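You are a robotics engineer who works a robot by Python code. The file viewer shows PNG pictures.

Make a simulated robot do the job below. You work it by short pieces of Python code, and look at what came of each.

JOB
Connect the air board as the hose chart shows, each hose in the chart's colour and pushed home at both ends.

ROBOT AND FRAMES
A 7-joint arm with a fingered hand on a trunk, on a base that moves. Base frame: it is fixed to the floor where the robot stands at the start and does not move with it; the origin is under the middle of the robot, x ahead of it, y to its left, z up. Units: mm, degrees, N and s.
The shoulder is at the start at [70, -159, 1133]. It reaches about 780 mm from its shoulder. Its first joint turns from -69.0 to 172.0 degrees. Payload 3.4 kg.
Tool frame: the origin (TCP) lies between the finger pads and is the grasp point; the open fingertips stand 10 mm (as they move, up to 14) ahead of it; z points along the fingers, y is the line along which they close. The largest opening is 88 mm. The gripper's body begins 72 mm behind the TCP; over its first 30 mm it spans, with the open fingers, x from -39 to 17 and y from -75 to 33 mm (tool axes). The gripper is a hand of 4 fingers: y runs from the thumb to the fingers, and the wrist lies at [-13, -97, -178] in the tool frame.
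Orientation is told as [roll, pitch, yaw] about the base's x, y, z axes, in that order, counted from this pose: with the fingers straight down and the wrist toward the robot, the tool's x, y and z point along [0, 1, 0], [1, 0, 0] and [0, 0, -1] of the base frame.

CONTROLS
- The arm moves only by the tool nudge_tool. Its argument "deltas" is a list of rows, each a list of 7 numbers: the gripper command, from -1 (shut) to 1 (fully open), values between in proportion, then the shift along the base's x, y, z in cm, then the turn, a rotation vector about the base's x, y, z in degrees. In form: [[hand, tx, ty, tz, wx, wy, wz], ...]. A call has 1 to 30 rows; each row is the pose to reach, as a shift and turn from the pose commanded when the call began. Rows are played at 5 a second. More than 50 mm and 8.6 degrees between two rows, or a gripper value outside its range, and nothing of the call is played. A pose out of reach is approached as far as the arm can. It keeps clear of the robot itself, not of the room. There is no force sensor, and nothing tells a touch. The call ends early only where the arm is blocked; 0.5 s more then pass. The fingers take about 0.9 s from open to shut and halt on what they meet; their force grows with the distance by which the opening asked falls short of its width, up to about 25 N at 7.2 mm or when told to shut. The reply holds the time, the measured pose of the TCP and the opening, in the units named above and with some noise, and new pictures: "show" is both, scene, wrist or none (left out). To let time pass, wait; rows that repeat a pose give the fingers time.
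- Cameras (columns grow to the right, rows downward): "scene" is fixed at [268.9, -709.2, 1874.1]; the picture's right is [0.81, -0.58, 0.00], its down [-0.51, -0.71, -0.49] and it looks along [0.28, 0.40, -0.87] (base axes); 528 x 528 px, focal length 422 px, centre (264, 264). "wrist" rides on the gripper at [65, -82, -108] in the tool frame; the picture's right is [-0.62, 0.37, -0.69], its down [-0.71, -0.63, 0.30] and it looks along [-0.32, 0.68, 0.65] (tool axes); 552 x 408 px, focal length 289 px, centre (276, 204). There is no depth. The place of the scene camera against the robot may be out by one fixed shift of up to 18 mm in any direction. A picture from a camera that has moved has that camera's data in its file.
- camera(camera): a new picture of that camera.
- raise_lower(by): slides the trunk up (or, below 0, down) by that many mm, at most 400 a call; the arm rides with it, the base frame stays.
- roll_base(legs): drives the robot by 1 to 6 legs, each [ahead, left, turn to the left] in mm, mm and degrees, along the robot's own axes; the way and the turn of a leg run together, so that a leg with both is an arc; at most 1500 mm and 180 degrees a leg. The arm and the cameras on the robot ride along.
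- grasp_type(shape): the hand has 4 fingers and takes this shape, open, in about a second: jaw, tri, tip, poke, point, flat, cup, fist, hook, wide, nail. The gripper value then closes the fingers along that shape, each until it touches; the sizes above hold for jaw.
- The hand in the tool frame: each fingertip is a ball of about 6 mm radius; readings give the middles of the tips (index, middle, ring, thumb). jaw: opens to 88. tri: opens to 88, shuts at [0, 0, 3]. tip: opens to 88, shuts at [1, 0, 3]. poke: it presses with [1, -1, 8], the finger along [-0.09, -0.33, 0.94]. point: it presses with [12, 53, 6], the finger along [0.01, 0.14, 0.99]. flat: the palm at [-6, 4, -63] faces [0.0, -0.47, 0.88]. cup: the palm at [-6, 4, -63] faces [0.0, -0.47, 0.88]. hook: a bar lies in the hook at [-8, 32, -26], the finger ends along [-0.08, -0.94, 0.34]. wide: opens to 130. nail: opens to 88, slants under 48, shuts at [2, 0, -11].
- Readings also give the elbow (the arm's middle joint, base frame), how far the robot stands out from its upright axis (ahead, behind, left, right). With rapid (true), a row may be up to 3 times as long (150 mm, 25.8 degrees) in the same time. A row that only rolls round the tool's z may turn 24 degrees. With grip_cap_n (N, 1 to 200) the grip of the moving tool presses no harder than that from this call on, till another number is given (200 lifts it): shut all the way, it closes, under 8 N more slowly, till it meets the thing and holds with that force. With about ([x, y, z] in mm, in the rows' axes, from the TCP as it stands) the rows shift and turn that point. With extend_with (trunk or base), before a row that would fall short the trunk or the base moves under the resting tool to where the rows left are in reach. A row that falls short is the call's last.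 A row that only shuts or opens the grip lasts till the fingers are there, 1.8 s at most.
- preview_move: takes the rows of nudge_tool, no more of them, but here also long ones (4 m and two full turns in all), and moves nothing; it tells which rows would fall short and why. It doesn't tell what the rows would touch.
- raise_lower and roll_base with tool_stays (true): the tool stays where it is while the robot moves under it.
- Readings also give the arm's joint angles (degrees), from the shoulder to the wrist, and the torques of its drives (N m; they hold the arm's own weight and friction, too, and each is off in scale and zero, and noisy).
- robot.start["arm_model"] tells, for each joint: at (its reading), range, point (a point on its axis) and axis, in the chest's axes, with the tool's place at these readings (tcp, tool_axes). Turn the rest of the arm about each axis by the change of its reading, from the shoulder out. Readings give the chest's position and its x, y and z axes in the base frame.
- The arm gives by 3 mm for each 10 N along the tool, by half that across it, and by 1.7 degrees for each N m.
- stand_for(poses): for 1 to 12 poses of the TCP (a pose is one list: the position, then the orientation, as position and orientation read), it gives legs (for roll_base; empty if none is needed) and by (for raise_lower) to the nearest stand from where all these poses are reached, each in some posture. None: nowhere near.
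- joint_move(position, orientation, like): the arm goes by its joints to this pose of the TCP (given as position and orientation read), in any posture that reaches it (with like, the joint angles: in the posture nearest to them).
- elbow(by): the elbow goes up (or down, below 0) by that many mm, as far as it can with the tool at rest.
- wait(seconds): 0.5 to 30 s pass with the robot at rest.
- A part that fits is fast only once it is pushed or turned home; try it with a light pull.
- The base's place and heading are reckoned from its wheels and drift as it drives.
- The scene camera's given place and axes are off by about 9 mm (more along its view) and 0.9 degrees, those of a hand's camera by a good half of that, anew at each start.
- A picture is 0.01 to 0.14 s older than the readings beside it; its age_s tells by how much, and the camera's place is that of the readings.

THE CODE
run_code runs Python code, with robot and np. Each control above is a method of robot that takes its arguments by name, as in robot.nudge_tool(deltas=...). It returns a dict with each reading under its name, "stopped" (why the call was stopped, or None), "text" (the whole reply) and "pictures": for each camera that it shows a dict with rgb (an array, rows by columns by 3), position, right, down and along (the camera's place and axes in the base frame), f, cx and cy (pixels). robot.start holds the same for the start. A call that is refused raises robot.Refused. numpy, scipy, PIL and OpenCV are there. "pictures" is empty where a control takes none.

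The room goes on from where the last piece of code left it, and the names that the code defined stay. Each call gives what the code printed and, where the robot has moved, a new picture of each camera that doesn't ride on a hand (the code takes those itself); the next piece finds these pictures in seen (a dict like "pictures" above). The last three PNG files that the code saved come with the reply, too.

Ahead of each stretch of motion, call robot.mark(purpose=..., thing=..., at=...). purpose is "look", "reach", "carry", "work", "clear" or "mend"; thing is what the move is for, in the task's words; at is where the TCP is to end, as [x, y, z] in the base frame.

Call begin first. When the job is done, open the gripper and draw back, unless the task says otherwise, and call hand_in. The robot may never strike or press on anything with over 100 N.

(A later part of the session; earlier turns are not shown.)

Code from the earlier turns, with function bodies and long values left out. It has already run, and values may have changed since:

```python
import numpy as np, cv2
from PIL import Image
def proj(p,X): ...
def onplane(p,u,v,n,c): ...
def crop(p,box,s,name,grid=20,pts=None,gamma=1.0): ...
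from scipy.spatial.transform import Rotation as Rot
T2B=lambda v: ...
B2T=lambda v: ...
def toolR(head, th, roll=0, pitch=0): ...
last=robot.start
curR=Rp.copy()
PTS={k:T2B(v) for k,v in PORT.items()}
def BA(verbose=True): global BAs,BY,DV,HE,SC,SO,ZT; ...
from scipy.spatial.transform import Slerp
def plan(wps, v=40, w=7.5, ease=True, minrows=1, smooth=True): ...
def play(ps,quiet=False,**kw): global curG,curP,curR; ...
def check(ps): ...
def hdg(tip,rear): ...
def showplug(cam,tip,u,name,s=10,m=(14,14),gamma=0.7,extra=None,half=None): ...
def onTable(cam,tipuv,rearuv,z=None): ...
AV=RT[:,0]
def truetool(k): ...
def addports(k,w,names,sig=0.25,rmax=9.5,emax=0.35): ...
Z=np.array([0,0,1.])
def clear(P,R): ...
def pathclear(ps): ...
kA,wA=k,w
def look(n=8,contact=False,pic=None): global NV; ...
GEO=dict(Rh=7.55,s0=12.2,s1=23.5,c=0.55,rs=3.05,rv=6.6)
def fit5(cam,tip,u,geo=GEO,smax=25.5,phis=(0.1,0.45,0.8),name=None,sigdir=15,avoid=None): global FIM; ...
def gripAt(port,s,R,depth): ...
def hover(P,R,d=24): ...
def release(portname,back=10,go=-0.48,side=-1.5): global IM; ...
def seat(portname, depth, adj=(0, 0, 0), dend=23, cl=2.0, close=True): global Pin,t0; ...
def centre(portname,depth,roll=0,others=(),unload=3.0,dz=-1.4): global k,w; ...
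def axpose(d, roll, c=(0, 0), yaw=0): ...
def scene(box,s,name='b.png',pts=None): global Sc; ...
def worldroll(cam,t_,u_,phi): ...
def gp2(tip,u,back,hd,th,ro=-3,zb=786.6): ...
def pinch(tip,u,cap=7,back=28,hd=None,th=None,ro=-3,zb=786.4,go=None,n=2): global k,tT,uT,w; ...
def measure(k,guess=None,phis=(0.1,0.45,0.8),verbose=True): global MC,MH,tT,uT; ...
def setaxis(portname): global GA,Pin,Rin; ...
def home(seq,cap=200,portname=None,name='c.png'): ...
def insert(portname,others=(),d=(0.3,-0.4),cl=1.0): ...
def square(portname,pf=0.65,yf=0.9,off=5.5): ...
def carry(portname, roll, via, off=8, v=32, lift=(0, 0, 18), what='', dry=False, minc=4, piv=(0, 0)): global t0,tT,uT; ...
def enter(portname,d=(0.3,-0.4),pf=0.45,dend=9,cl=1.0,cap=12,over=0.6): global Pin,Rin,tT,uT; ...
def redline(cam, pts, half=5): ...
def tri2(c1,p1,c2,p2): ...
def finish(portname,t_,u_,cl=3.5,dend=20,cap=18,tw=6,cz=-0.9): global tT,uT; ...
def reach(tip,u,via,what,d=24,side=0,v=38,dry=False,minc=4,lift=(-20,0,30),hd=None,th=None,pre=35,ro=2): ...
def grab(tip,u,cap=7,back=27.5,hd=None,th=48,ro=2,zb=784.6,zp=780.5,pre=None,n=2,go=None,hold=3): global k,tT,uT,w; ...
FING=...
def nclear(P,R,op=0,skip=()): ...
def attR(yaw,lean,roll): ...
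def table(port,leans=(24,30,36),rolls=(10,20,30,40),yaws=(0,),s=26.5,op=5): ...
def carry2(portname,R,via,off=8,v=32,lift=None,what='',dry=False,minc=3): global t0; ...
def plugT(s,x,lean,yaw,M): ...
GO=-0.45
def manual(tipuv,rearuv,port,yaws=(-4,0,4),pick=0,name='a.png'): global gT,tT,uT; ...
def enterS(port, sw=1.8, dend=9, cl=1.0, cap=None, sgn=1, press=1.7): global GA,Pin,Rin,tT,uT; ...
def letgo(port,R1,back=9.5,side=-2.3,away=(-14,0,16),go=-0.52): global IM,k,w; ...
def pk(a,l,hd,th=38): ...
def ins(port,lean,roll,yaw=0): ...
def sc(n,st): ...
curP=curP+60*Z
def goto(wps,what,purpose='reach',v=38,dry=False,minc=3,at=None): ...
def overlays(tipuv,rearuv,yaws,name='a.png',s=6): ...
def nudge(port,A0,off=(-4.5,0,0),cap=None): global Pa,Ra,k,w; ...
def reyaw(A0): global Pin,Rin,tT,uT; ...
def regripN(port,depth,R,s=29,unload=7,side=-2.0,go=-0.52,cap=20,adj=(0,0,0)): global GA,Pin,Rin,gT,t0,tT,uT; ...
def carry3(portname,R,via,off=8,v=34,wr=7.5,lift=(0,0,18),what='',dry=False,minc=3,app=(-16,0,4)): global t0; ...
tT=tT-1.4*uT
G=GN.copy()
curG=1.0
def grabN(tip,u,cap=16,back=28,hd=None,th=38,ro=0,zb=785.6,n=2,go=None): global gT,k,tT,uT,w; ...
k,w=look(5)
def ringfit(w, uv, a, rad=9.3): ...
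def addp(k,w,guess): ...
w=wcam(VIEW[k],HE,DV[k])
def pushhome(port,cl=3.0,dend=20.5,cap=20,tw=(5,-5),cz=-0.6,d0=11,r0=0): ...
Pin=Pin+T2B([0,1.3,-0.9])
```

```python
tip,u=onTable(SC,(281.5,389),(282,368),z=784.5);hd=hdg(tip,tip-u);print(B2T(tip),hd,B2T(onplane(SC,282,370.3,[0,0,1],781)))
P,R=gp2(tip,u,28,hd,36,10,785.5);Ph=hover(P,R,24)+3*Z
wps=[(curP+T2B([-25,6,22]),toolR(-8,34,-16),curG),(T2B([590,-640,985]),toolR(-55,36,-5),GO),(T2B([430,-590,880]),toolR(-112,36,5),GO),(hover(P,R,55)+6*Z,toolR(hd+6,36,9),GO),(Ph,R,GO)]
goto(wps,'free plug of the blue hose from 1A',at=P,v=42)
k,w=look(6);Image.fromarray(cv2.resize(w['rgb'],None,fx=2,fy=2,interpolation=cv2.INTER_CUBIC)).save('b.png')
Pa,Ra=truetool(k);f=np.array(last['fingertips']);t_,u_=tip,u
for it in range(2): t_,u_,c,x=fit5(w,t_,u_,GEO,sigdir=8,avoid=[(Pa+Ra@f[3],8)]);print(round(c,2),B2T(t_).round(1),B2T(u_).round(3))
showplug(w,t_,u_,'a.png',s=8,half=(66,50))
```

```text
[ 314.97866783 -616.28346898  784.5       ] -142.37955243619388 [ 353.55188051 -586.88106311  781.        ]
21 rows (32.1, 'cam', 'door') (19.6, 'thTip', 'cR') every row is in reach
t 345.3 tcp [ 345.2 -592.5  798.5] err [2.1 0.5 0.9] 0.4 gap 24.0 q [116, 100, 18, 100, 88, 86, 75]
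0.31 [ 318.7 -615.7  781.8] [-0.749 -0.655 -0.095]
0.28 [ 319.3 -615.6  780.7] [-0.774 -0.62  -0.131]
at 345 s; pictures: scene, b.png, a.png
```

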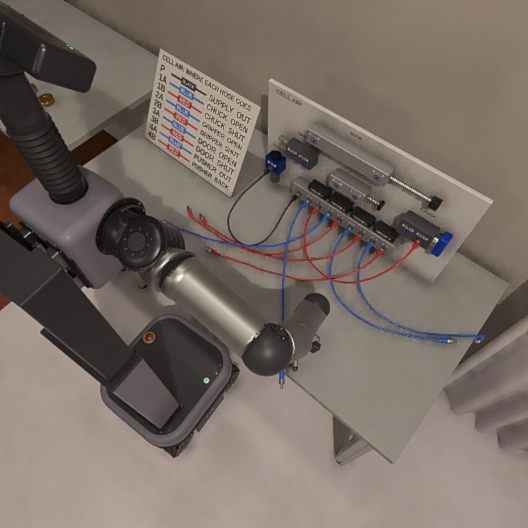

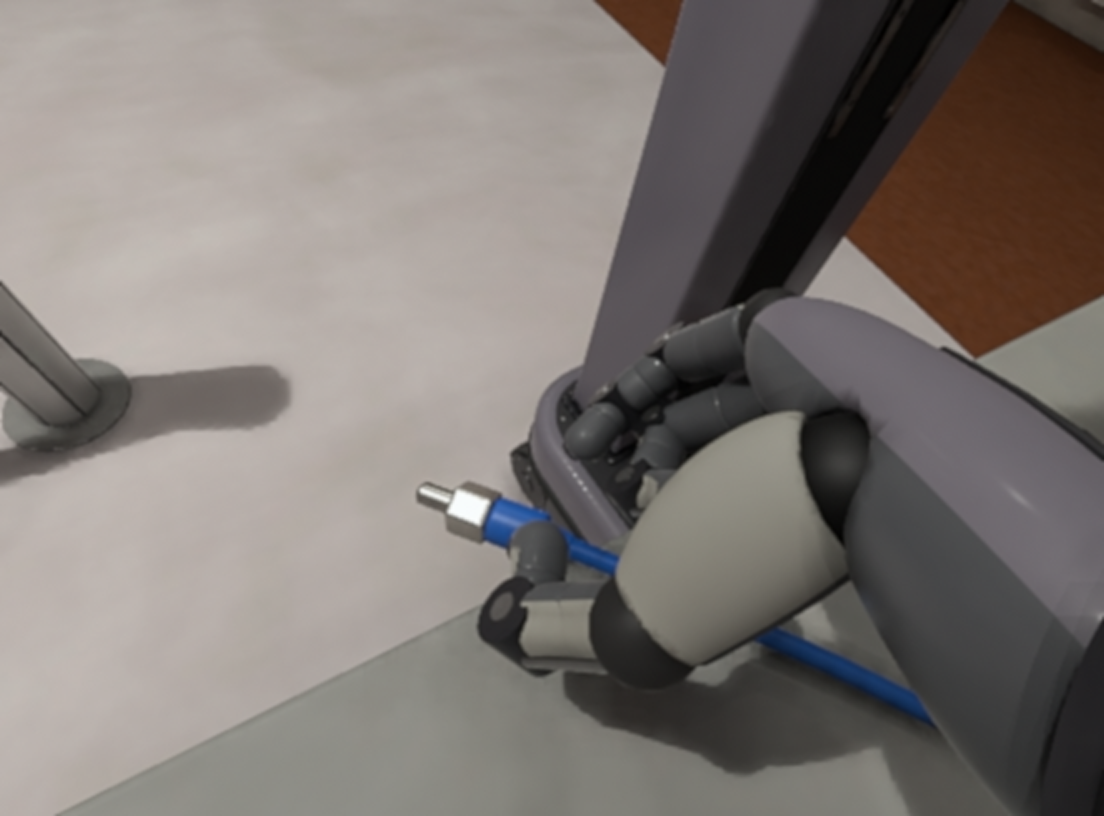

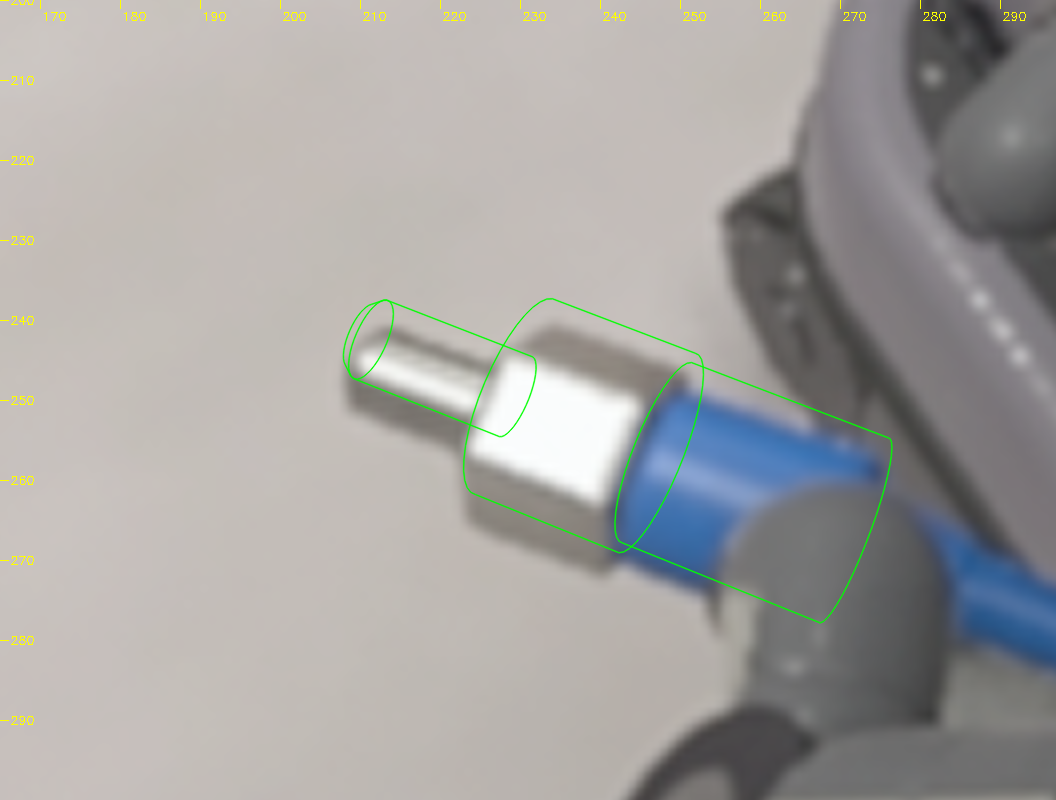

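```python
H=[onplane(w,*uv,[0,0,1],784.2) for uv in [(303,281),(400,325.5),(460,357.5)]];print([B2T(h).round(1).tolist() for h in H],hdg(H[0],H[1]),hdg(H[1],H[2]))
print('edge',[B2T(onplane(w,*uv,[0,0,1],781)).round(1).tolist() for uv in [(30,407),(238,303),(500,173)]])
for zt in (779,781,783,785):
    A=onplane(w,210.8,246,[0,0,1],zt);B=onplane(w,290,274.8,[0,0,1],785.0);uu=(A-B)/np.linalg.norm(A-B);print(zt,B2T(A).round(1),B2T(B).round(1),round(hdg(A,B),1),round(np.linalg.norm(A-B),1),proj(SC,A).round(1),proj(SC,B).round(1),B2T(A-28*uu).round(1))
A=onplane(w,210.8,246,[0,0,1],781.5);uu=(A-B)/np.linalg.norm(A-B);showplug(w,A,uu,'a.png',s=8,half=(66,50))
```

```text
[[363.6, -579.8, 784.2], [406.6, -545.8, 784.2], [432.9, -527.8, 784.2]] -141.63915259825026 -145.5262173346477
edge [[357.6, -707.5, 781.0], [357.8, -615.6, 781.0], [358.9, -390.3, 781.0]]
779 [ 321.1 -616.   779. ] [ 357.7 -584.8  785. ] -139.5 48.4 [282.8 387.6] [282.4 368.2] [ 342.2 -598.   782.5]
781 [ 322.  -616.2  781. ] [ 357.7 -584.8  785. ] -138.6 47.7 [283.2 387.2] [282.4 368.2] [ 342.9 -597.8  783.3]
783 [ 322.9 -616.5  783. ] [ 357.7 -584.8  785. ] -137.7 47.1 [283.5 386.8] [282.4 368.2] [ 343.6 -597.6  784.2]
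785 [ 323.8 -616.7  785. ] [ 357.7 -584.8  785. ] -136.7 46.5 [283.8 386.4] [282.4 368.2] [ 344.2 -597.5  785. ]
at 345 s; pictures: a.png
```

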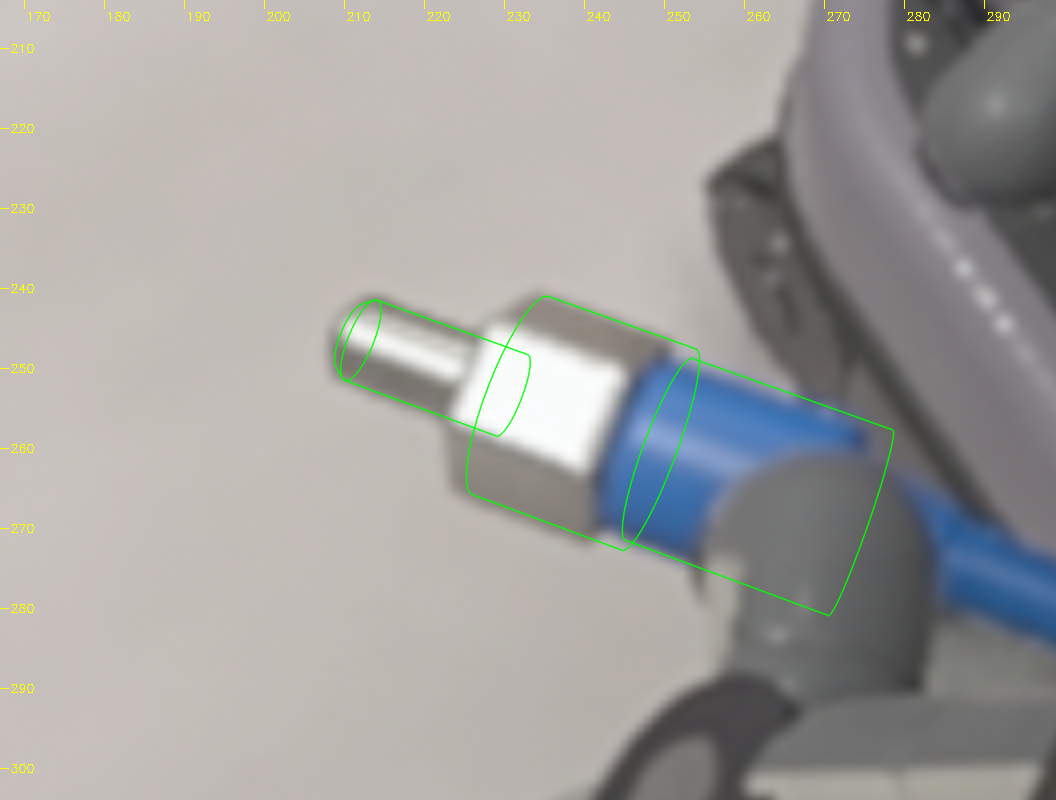

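```python
A=onplane(w,210.8,246,[0,0,1],775);B=onplane(w,290,274.8,[0,0,1],785.6);uu=(A-B)/np.linalg.norm(A-B);pit=np.degrees(np.arcsin(uu[2]));hd=hdg(A,B);print(B2T(A).round(1),pit,hd)
def tabclear(P,R,op):
    out=[]
    for nm,c,rad,sg in FING['nail']+[('ringDIP',[-23,-1,-38],6.5,0)]:
        X=B2T(P+R@(np.array(c,float)+[0,sg*op,0]));out.append((round(float(np.hypot(max(0,357.8-X[0]),max(0,X[2]-781))-rad),1),nm))
    return sorted(out)[:3]
R=toolR(hd,30,17,pit);GA=np.array([2.3,-1.0,-11.2]);Gp=A-27.5*uu;P=Gp-R@GA;print(tabclear(P,R,0),tabclear(P,R,5),B2T(Gp))
sl=Slerp([0,1],Rot.from_matrix([curR,R]))
ps=[((curP+P)/2+3*Z,sl(.45).as_matrix(),-0.48),(P+6*Z,sl(.9).as_matrix(),-0.48),(P+2*Z,R,-0.48),(P,R,-0.48)];print(check(ps))
kA,wA=k,w;play(ps,quiet=True);k,w=look(6);Pa,Ra=truetool(k);f=np.array(last['fingertips'])
print('err',B2T(Pa-P).round(1),f[0],f[3]);showplug(w,A,uu,'a.png',s=8,half=(66,50),extra=[proj(w,Pa+Ra@f[i]) for i in(0,3)])
```

```text
[ 319.3 -615.5  775. ] -12.170524453761386 -141.53847891417328
[(0.5, 'ringPIP'), (4.3, 'thTip'), (8.0, 'thIP')] [(0.5, 'ringPIP'), (2.4, 'thTip'), (8.7, 'midPIP')] [ 340.35352975 -598.82912568  780.79760339]
every row is in reach
Traceback (most recent call last):
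  File "code192", line 10, in <module>
    kA,wA=k,w;play(ps,quiet=True);k,w=look(6);Pa,Ra=truetool(k);f=np.array(last['fingertips'])
              ~~~~^^^^^^^^^^^^^^^
  File "code16", line 21, in play
    r=note(robot.nudge_tool(deltas=[row(g,P,R) for P,R,g in ch],**kw))
           ~~~~~~~~~~~~~~~~^^^^^^^^^^^^^^^^^^^^^^^^^^^^^^^^^^^^^^^^^^
Refused: row 1 steps farther than a row can; nothing moved
at 345 s; pictures: scene
```

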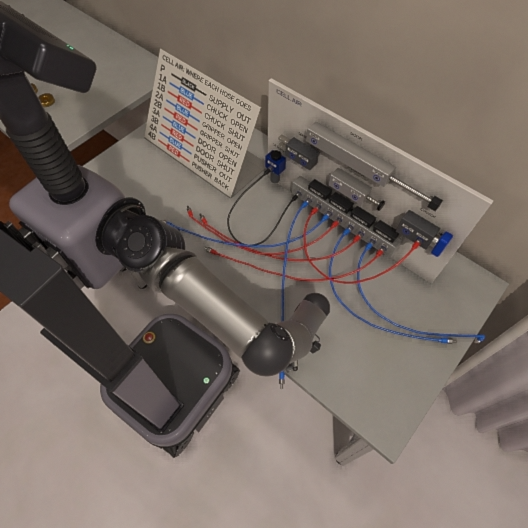

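```python
R=toolR(hd,28,15,pit);P=Gp-R@GA;print(tabclear(P,R,0),tabclear(P,R,5))
ps=plan([(P+7*Z,Slerp([0,1],Rot.from_matrix([curR,R]))(.92).as_matrix(),-0.48),(P,R,-0.48)],v=9,w=8,ease=False);print(len(ps))
play(ps,quiet=True);k,w=look(6);Pa,Ra=truetool(k);f=np.array(last['fingertips'])
print('err',B2T(Pa-P).round(1),f[0],f[3]);showplug(w,A,uu,'a.png',s=8,half=(66,50),extra=[proj(w,Pa+Ra@f[i]) for i in(0,3)])
```

```text
[(2.5, 'ringPIP'), (4.1, 'thTip'), (7.1, 'thIP')] [(2.0, 'thTip'), (2.5, 'ringPIP'), (8.4, 'thIP')]
4
err [ 0.3  0.  -0.1] [ 1.6 18.1 -9.9] [  1.3 -19.5 -12.4]
at 347 s; pictures: scene, a.png
```

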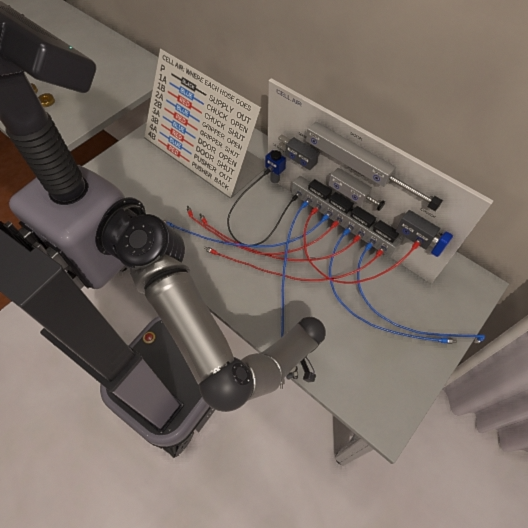

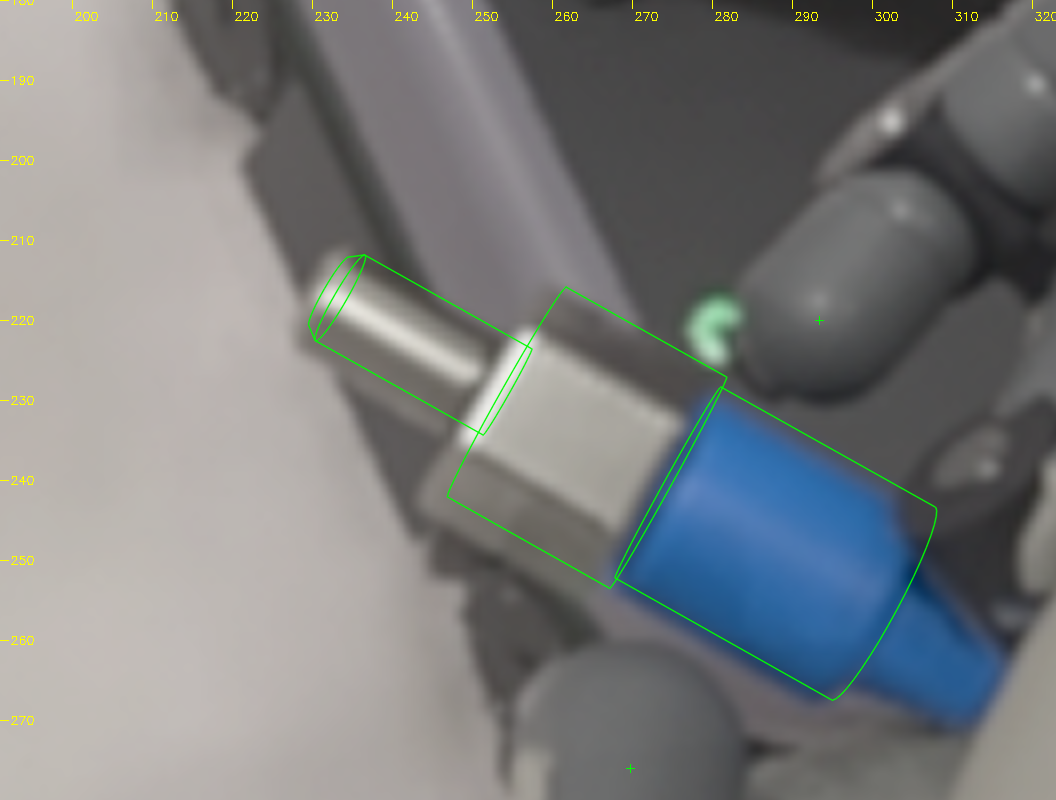

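```python
T1,e1=tri2(wA,(210.8,246),w,(231.2,217.4));T2,e2=tri2(wA,(245.3,259.2),w,(272,242))
print(B2T(T1).round(1),round(e1,2),B2T(T2).round(1),round(e2,2),np.linalg.norm(T1-T2).round(1),B2T(A-23.7*uu).round(1),B2T(w['position']-wA['position']).round(0))
u3=(T1-T2)/np.linalg.norm(T1-T2);G3=T2-4*u3;d=G3-(Pa+Ra@GA);print('need',B2T(d).round(1),'tool',(Ra.T@d).round(1),np.degrees(np.arcsin(u3[2])))
```

```text
[ 319.4 -615.7  774.6] 0.64 [ 337.5 -602.1  779.5] 1.0 23.3 [ 337.4 -601.1  780. ] [-47. -28. -28.]
need [ 0.  -0.9 -0.4] tool [ 0.4 -0.6  0.7] -12.18403502381382
at 347 s; pictures: none, as the robot has not moved
```

```python
def table(port,leans=(24,30,36),rolls=(10,20,30,40),yaws=(0,),s=26.5,op=5):
    for yaw in yaws:
      for lean in leans:
        for roll in rolls:
            R=attR(yaw,lean,roll);P=PTS[port]+(12.5-s)*AV-R@G
            print(yaw,lean,roll,clear(P,R),nclear(P,R,0,(port,)),nclear(P-2*AV,R,op,(port,)))
table('cL',leans=(22,27),rolls=(-22,-27,-32),s=28)
P1=curP+T2B([0,-.6,-.5]);r=play([(P1,curR,-1)],quiet=True,grip_cap_n=7.5);f=np.array(r['fingertips']);print(f[0],f[3])
assert np.linalg.norm(f[0]-f[3])>19.5
gT=(f[0]+f[3])/2+[0,.4,0];l=np.radians(24);uT=np.array([np.cos(l),0,np.sin(l)]);tT=gT+27.8*uT
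Rf=attR(0,25,-27);via=[([385,-608,835],toolR(-126,30,8)),([470,-655,910],toolR(-100,38,-2)),([580,-685,985],toolR(-60,38,-12)),([680,-652,1000],toolR(-18,30,-23))]
ps=carry3('cL',Rf,via,off=8,v=40,wr=8,lift=(6,3,14),dry=True,app=(-16,0,9))
assert pathclear(ps)[0]>3
robot.mark(purpose='carry',thing='blue hose plug to CHUCK OPEN',at=[float(x) for x in ps[-1][0]])
r=play(ps,grip_cap_n=16);t0=np.array(r['joint torques'])
k,w=look(5);print(last['fingertips'])
crop(w,(195,185,320,285),9,'b.png',gamma=0.6,grid=10,pts=[proj(w,PTS['cL'])])
Image.fromarray(cv2.resize(w['rgb'],None,fx=1.5,fy=1.5,interpolation=cv2.INTER_CUBIC)).save('a.png')
```

```text
0 22 -22 (0.5, 'cam', 'door') (7.4, 'ixMid', 'cR') (5.6, 'ixDIP', 'cR')
0 22 -27 (11.6, 'cam', 'pushrod') (10.2, 'ixDIP', 'cR') (7.9, 'ixDIP', 'cR')
0 22 -32 (0.8, 'cam', 'pushrod') (10.2, 'thTip', 'chuck') (10.2, 'ixDIP', 'cR')
0 27 -22 (0.3, 'cam', 'door') (7.0, 'ixMid', 'cR') (5.5, 'ixDIP', 'cR')
0 27 -27 (11.2, 'cam', 'door') (9.9, 'ixMid', 'cR') (7.8, 'ixDIP', 'cR')
0 27 -32 (4.5, 'cam', 'pusher') (10.1, 'thTip', 'chuck') (10.1, 'ixDIP', 'cR')
[  3.1   8.4 -10.5] [  2.2 -13.2 -12.7]
21 rows (19.8, 'cam', 'door') (11.0, 'ixDIP', 'cR') every row is in reach
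t 353.8 tcp [ 755.6 -639.4  959. ] err [-1.8 -0.2  0.7] 0.3 gap 5.4 q [112, 59, 29, 88, 34, 76, -27]
[[3.8, 8.3, -10.4], [-7.0, -1.6, -48.6], [-20.8, -3.6, -54.8], [2.8, -12.9, -10.8]]
at 354 s; pictures: scene, b.png, a.png
```

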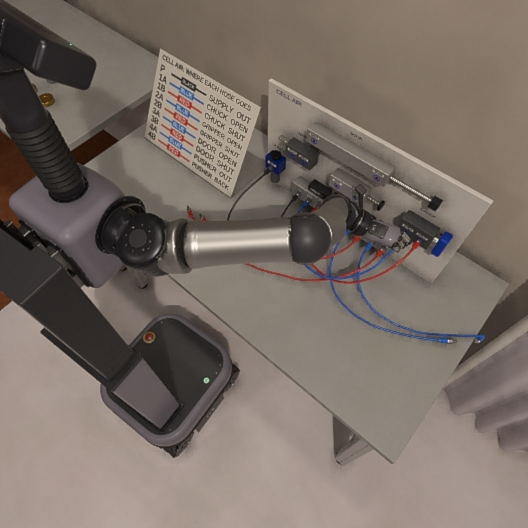

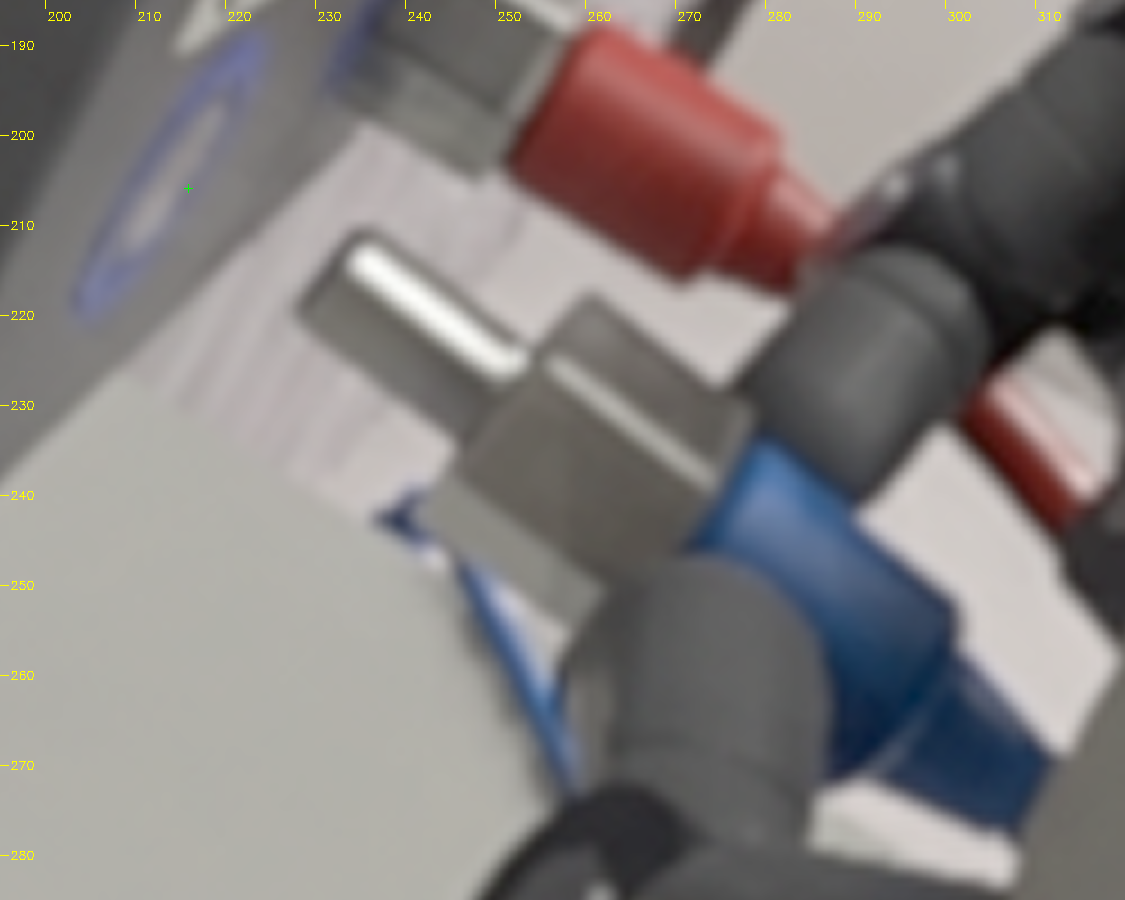

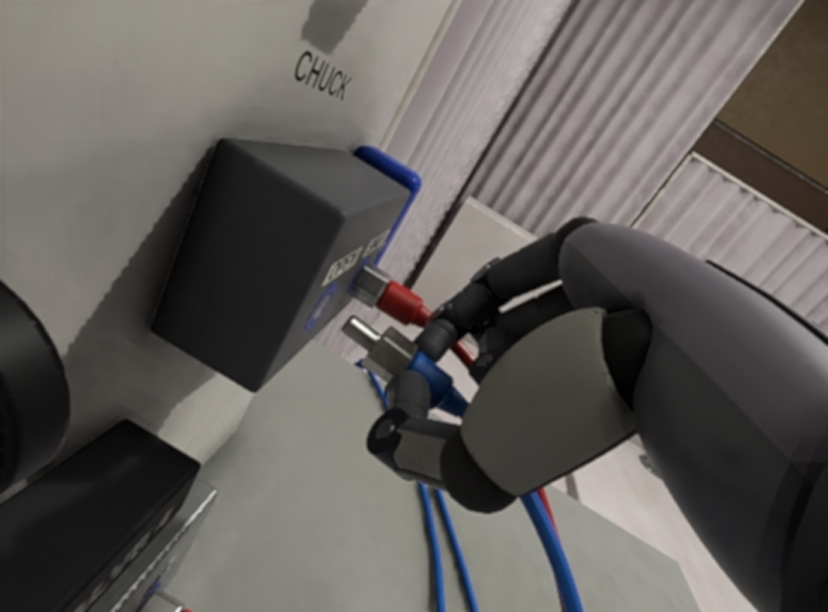

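```python
manual((231.5,214.6),(294.3,262),'cL',yaws=(-4,2),pick=-1,name='b.png')
Pa,Ra=truetool(k);f=np.array(last['fingertips']);av=[(Pa+Ra@(f[3]),7),(Pa+Ra@f[0],5)];t_,u_=Pa+Ra@tT,Ra@uT
t_,u_,c,x=fit5(w,t_,u_,GEO,avoid=av);uu=Ra.T@u_;yw=np.degrees(-np.arcsin(uu[1]));print(round(c,2),B2T(u_).round(3),'yaw',yw.round(1),proj(w,t_).round(1))
if abs(yw+1)<4: d,F=enterS('cL',sw=2.0,press=1.6,adj=(1.2,0,0.1),cl=1.8)
```

```text
yaw -4 s,x,lean [27.1 -3.6 20.8] [ 0.1  0.1 -0.1 -0.1] tip-port [-8.3 -3.1 -1.3] [ 0.99 -0.03  0.09]
yaw 2 s,x,lean [26.4 -3.4 13.2] [ 0.5  0.5 -0.4 -0.8] tip-port [-9.   1.   0.7] [0.98 0.12 0.17]
yaw -1 s,x,lean [26.7 -3.5 16.8] [ 0.2  0.2 -0.2 -0.3] tip-port [-8.6 -1.  -0.2] [0.99 0.05 0.13]
0.33 [0.993 0.004 0.119] yaw -2.8 [230.9 214.1]
clear (7.6, 'cam', 'door')
defl [-8.1 -2.   2.8] F [16.6 -0.7 -4.3] tips [  3.8   8.3 -10.4] [  1.3 -12.4 -11.7] sep 20.9 tip-port [ 2.9 -0.4  2.7]
356.0
at 356 s; pictures: scene, b.png, c.png, a.png
```

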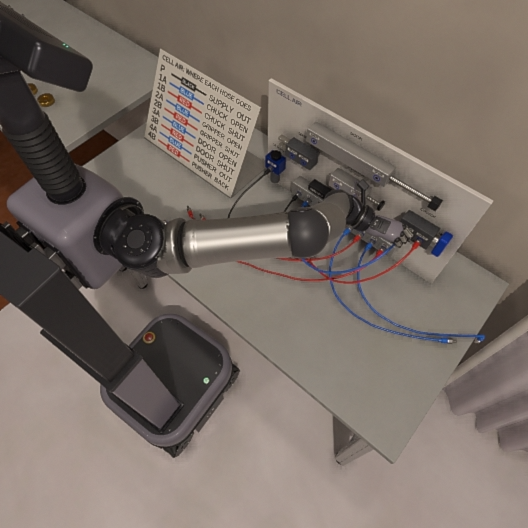

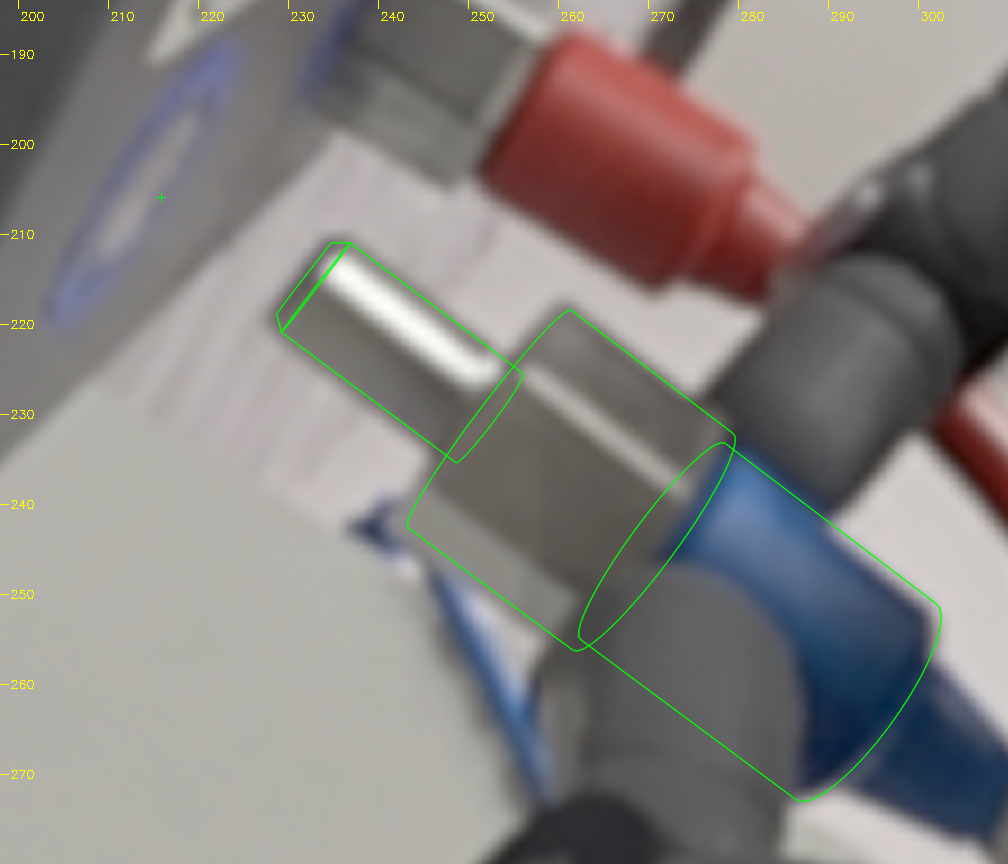

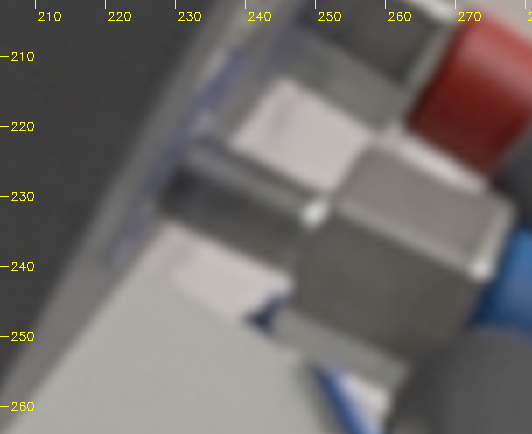

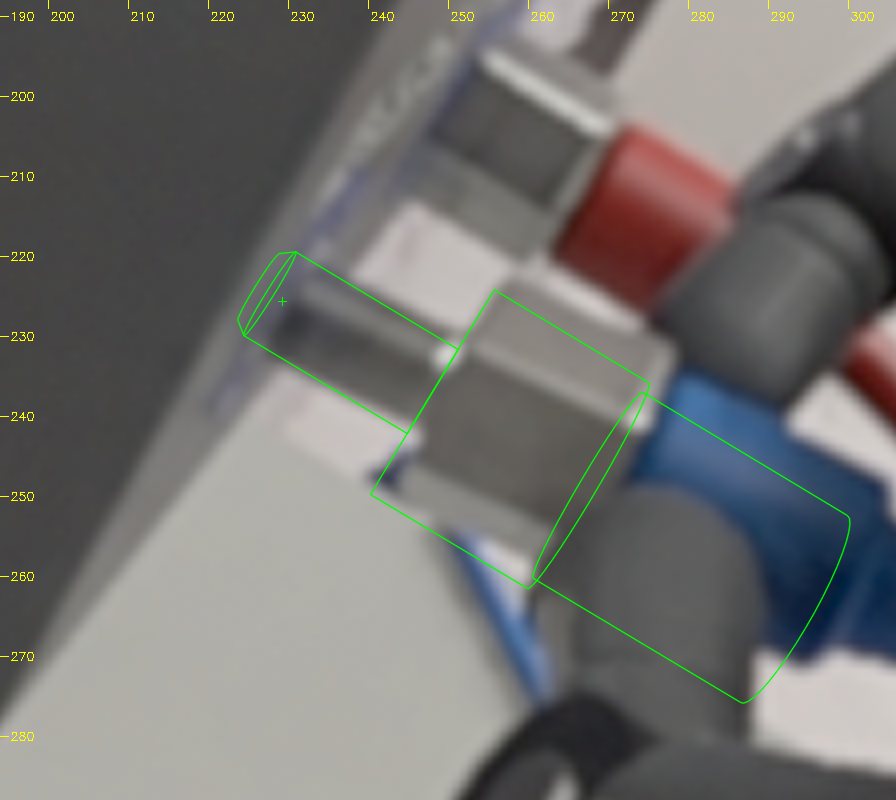

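```python
X=PTS['cL'];scene((390,215,435,260),20,'c.png',pts=[proj(SC,X),proj(SC,PTS['cR'])]);kC=k;i1=np.array(Image.open('c.png'))[:700,:600]
Pa,Ra=truetool(k);print(B2T(Pa-curP).round(1))
play([(curP+T2B([-8,-.5,0]),curR,-1),(curP+T2B([-12.5,-1.2,0]),curR,-1)],quiet=True)
k,w=look(6);print(last['fingertips'],last['clock'])
crop(w,(195,185,320,285),9,'b.png',gamma=0.6,grid=10,pts=[proj(w,X)])
scene((390,215,435,260),20,'c.png',pts=[proj(SC,X),proj(SC,PTS['cR'])]);Image.fromarray(np.hstack([i1,np.array(Image.open('c.png'))[:700,:600]])).save('c.png')
```

```text
[-8.1 -2.   2.8]
[[2.7, 7.9, -8.8], [-7.0, -1.6, -48.6], [-20.8, -3.6, -54.8], [2.6, -11.9, -12.5]] 357.0
at 357 s; pictures: scene, b.png, c.png
```

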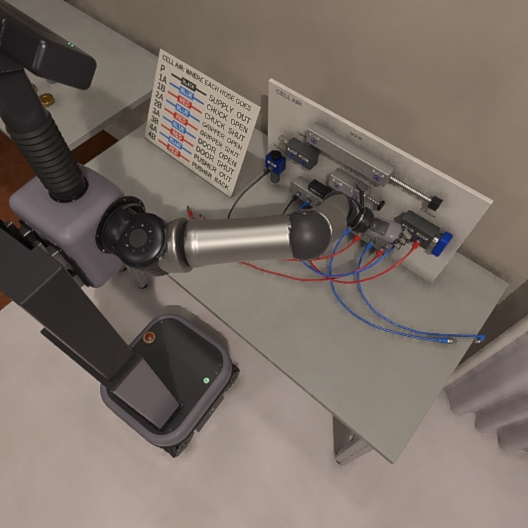

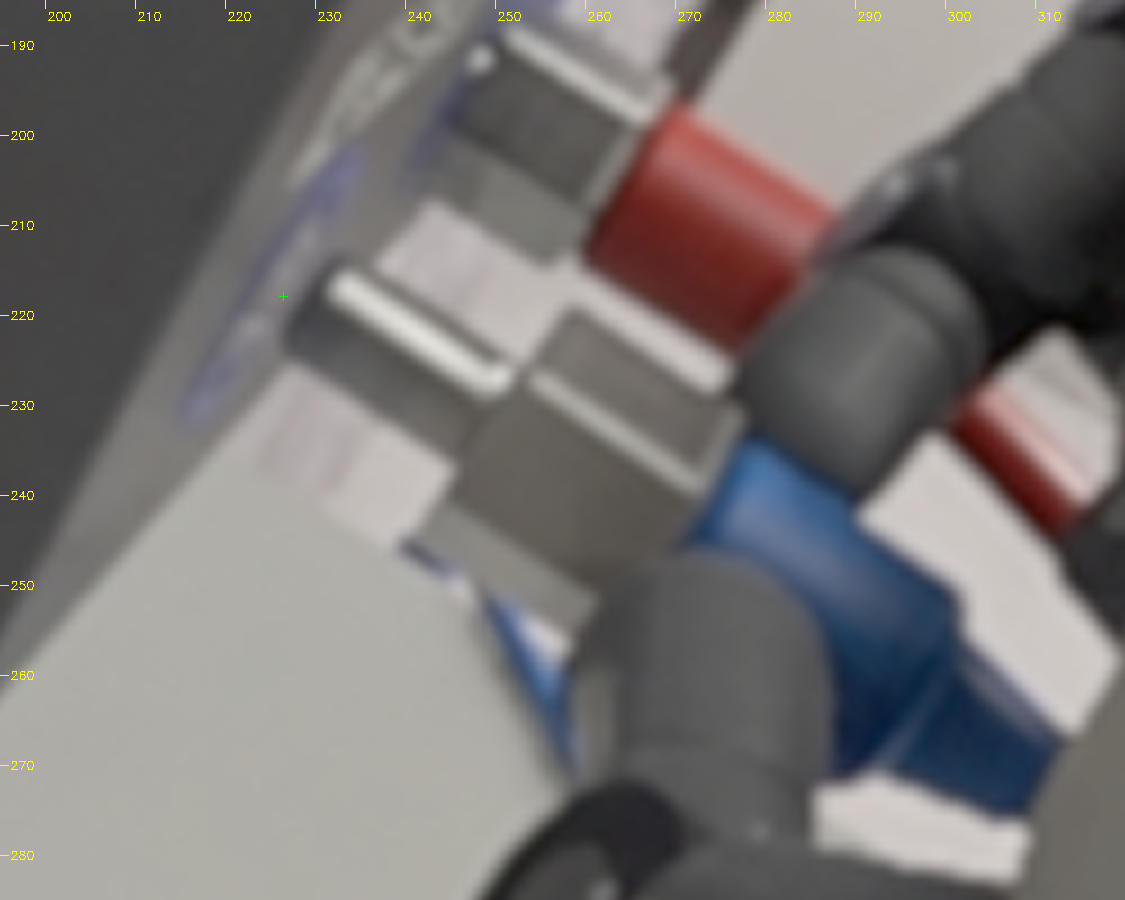

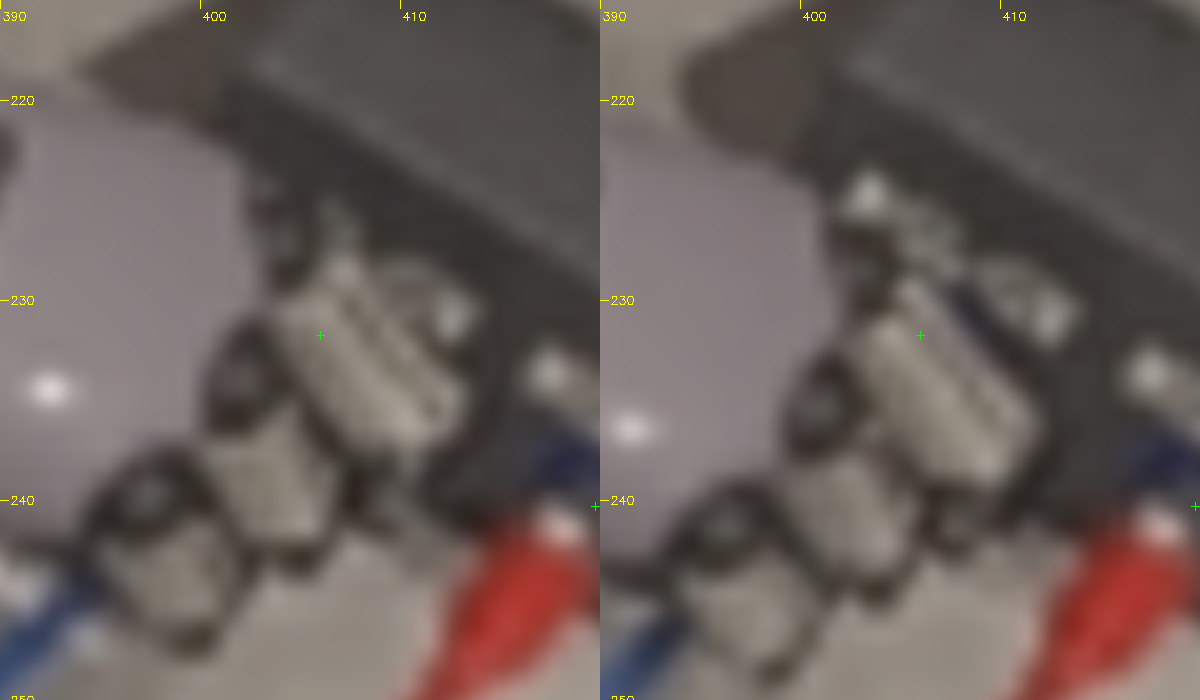

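```python
import inspect
import dis
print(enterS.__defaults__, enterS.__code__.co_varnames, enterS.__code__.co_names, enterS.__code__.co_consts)
dis.dis(enterS)
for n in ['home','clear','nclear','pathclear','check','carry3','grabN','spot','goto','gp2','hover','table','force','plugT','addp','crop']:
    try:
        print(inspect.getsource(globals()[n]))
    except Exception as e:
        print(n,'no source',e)
```

```text
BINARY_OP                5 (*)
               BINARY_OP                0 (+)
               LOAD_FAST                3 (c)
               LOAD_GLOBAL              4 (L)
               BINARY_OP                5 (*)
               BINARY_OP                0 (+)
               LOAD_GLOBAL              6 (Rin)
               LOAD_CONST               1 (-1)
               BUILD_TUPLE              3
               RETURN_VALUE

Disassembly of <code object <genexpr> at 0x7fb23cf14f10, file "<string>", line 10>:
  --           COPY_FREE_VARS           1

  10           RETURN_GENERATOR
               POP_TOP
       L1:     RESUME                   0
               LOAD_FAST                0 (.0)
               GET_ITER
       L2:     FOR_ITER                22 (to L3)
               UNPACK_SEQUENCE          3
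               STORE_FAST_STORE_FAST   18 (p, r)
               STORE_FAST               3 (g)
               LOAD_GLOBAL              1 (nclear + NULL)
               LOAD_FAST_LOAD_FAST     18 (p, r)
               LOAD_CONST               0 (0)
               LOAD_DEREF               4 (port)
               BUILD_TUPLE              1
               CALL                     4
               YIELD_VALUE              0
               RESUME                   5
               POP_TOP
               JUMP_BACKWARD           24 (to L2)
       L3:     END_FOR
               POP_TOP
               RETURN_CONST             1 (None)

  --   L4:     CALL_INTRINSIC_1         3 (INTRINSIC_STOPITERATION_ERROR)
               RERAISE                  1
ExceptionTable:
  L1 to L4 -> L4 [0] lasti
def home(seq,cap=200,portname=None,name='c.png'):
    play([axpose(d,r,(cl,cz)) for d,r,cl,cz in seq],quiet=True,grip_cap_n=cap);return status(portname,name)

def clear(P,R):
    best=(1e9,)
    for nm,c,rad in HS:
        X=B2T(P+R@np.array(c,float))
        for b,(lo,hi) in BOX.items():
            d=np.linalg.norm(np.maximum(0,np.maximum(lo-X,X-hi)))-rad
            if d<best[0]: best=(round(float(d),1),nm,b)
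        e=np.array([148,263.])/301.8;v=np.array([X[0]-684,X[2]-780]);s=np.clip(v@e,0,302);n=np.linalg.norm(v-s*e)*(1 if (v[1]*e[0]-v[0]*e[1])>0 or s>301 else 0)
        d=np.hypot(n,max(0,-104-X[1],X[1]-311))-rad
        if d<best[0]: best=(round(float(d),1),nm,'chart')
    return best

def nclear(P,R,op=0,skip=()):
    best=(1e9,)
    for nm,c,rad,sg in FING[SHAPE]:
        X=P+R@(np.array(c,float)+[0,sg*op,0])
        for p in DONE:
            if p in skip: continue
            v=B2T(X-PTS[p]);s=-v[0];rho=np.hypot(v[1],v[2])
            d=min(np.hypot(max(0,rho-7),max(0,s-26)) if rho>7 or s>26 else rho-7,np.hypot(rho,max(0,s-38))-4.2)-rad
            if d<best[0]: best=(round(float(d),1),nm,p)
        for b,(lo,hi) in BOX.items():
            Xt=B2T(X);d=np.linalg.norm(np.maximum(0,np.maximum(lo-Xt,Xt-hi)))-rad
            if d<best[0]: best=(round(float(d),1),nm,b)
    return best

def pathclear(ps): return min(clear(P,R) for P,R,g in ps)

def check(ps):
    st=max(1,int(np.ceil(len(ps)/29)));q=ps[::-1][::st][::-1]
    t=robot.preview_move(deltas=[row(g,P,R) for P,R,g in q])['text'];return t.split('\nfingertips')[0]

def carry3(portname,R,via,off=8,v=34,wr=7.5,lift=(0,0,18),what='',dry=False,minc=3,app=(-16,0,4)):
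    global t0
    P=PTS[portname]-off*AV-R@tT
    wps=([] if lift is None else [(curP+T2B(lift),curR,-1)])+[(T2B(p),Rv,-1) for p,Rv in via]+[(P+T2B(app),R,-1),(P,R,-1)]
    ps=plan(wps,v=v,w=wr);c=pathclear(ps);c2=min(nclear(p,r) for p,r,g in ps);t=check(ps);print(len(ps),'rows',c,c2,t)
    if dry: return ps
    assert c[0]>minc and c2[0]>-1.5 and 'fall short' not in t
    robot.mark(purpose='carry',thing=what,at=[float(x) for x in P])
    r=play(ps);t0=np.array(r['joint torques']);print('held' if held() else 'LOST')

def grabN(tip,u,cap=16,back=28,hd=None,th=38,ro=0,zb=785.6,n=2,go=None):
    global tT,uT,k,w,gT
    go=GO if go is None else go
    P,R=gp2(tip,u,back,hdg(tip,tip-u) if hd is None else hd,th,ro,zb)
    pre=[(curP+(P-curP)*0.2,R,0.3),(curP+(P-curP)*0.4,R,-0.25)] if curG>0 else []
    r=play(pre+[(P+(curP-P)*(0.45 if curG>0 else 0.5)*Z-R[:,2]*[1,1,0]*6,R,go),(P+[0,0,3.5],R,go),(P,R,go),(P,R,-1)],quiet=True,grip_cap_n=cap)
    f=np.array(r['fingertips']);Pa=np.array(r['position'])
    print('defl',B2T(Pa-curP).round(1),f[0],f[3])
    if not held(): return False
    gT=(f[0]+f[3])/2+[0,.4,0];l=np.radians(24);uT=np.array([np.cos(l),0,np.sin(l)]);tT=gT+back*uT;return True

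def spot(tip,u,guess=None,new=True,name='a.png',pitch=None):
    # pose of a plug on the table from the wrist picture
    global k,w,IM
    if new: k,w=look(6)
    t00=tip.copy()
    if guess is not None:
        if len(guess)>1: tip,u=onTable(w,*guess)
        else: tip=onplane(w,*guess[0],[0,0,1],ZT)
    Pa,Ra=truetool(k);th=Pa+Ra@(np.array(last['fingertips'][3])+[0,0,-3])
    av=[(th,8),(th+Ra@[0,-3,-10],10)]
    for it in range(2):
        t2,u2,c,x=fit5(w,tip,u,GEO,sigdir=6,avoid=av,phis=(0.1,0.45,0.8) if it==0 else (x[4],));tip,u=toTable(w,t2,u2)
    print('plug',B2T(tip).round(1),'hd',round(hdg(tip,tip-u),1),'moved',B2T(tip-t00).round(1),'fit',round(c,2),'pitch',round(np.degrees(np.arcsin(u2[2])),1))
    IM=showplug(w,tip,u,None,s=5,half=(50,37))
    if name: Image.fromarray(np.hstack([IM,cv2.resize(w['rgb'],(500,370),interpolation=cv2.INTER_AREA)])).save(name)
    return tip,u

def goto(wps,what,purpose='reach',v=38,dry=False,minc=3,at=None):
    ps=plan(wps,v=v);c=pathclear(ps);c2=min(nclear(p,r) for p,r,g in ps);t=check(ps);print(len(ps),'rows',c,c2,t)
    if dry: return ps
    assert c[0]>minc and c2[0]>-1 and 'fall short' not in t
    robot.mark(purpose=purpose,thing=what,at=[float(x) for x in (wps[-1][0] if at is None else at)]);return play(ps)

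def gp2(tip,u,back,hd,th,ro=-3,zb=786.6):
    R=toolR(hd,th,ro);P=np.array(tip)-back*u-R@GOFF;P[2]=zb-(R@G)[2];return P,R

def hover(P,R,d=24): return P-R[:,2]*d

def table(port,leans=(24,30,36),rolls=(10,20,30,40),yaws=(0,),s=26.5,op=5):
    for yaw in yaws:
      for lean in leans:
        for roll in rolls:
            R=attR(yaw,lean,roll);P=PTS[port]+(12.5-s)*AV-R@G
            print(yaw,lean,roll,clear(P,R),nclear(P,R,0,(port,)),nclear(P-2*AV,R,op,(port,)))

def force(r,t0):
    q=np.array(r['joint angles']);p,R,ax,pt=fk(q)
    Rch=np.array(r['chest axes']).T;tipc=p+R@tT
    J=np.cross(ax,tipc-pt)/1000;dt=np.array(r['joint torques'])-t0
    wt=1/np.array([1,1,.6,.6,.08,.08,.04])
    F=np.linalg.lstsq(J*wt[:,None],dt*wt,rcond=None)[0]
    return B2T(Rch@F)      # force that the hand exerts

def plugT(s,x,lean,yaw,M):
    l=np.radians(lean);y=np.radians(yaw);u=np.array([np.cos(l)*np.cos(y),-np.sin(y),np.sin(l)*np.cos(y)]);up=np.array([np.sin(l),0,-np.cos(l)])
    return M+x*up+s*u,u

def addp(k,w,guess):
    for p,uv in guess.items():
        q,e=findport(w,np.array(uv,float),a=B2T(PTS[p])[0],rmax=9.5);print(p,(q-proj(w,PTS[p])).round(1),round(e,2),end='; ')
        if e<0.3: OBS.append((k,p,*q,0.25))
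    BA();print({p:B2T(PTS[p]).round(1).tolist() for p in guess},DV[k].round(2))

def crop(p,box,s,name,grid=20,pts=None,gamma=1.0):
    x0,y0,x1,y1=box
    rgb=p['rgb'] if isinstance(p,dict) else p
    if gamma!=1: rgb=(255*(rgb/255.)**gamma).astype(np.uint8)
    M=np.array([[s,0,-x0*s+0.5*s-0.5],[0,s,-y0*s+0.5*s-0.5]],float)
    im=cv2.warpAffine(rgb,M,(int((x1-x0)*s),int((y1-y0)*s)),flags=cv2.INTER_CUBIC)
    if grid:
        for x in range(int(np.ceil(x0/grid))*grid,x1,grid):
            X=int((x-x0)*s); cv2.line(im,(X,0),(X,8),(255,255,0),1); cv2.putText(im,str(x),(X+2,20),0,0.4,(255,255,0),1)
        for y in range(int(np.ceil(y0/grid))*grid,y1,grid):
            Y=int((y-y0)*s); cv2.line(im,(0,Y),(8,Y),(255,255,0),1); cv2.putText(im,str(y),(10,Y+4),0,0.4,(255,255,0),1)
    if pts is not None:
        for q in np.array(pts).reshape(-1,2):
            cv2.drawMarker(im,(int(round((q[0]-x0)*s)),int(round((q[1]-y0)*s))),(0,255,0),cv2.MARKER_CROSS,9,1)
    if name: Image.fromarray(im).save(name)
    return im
at 357 s; pictures: none, as the robot has not moved
```

```python
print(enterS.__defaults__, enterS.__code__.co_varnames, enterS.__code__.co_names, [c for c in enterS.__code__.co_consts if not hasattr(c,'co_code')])
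k,w=look(8)
print(last['fingertips'],last['position'],last['orientation'],last['joint angles'])
c=proj(w,PTS['cL']);print(c)
crop(w,(200,190,310,280),9,'b.png',grid=10,gamma=0.6,pts=[c])
Image.fromarray(cv2.resize(w['rgb'],None,fx=1.8,fy=1.8,interpolation=cv2.INTER_CUBIC)).save('c.png')
manual(np.array([230.2,218.2]),np.array([294.8,261.]),'cL',pick=-2)
```

```text
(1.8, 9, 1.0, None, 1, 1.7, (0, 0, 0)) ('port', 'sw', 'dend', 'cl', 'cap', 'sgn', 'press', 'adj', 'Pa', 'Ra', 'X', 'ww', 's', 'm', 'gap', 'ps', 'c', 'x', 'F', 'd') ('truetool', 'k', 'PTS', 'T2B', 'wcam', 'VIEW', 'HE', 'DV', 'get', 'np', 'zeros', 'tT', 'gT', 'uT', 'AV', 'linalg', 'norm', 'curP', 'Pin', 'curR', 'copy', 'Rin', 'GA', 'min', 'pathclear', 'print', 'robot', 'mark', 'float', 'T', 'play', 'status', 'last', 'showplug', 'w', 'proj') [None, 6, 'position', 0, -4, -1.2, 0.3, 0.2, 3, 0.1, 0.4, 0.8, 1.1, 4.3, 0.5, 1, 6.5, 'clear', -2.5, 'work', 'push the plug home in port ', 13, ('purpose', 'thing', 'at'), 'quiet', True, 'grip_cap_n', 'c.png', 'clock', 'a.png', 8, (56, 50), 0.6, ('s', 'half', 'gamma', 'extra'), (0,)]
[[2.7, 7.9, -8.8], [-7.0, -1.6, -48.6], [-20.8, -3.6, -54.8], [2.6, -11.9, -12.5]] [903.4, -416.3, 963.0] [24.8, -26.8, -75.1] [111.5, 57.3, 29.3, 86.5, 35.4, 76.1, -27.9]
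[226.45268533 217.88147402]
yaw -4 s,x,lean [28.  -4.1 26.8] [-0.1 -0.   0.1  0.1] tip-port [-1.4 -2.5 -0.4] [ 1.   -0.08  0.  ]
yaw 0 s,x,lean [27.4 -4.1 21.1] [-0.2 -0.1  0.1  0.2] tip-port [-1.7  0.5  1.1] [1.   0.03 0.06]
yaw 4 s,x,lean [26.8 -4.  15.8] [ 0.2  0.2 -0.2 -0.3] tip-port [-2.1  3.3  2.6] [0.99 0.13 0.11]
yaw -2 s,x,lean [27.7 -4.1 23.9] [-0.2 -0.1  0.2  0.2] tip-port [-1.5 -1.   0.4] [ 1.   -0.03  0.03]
at 357 s; pictures: b.png, c.png, a.png
```

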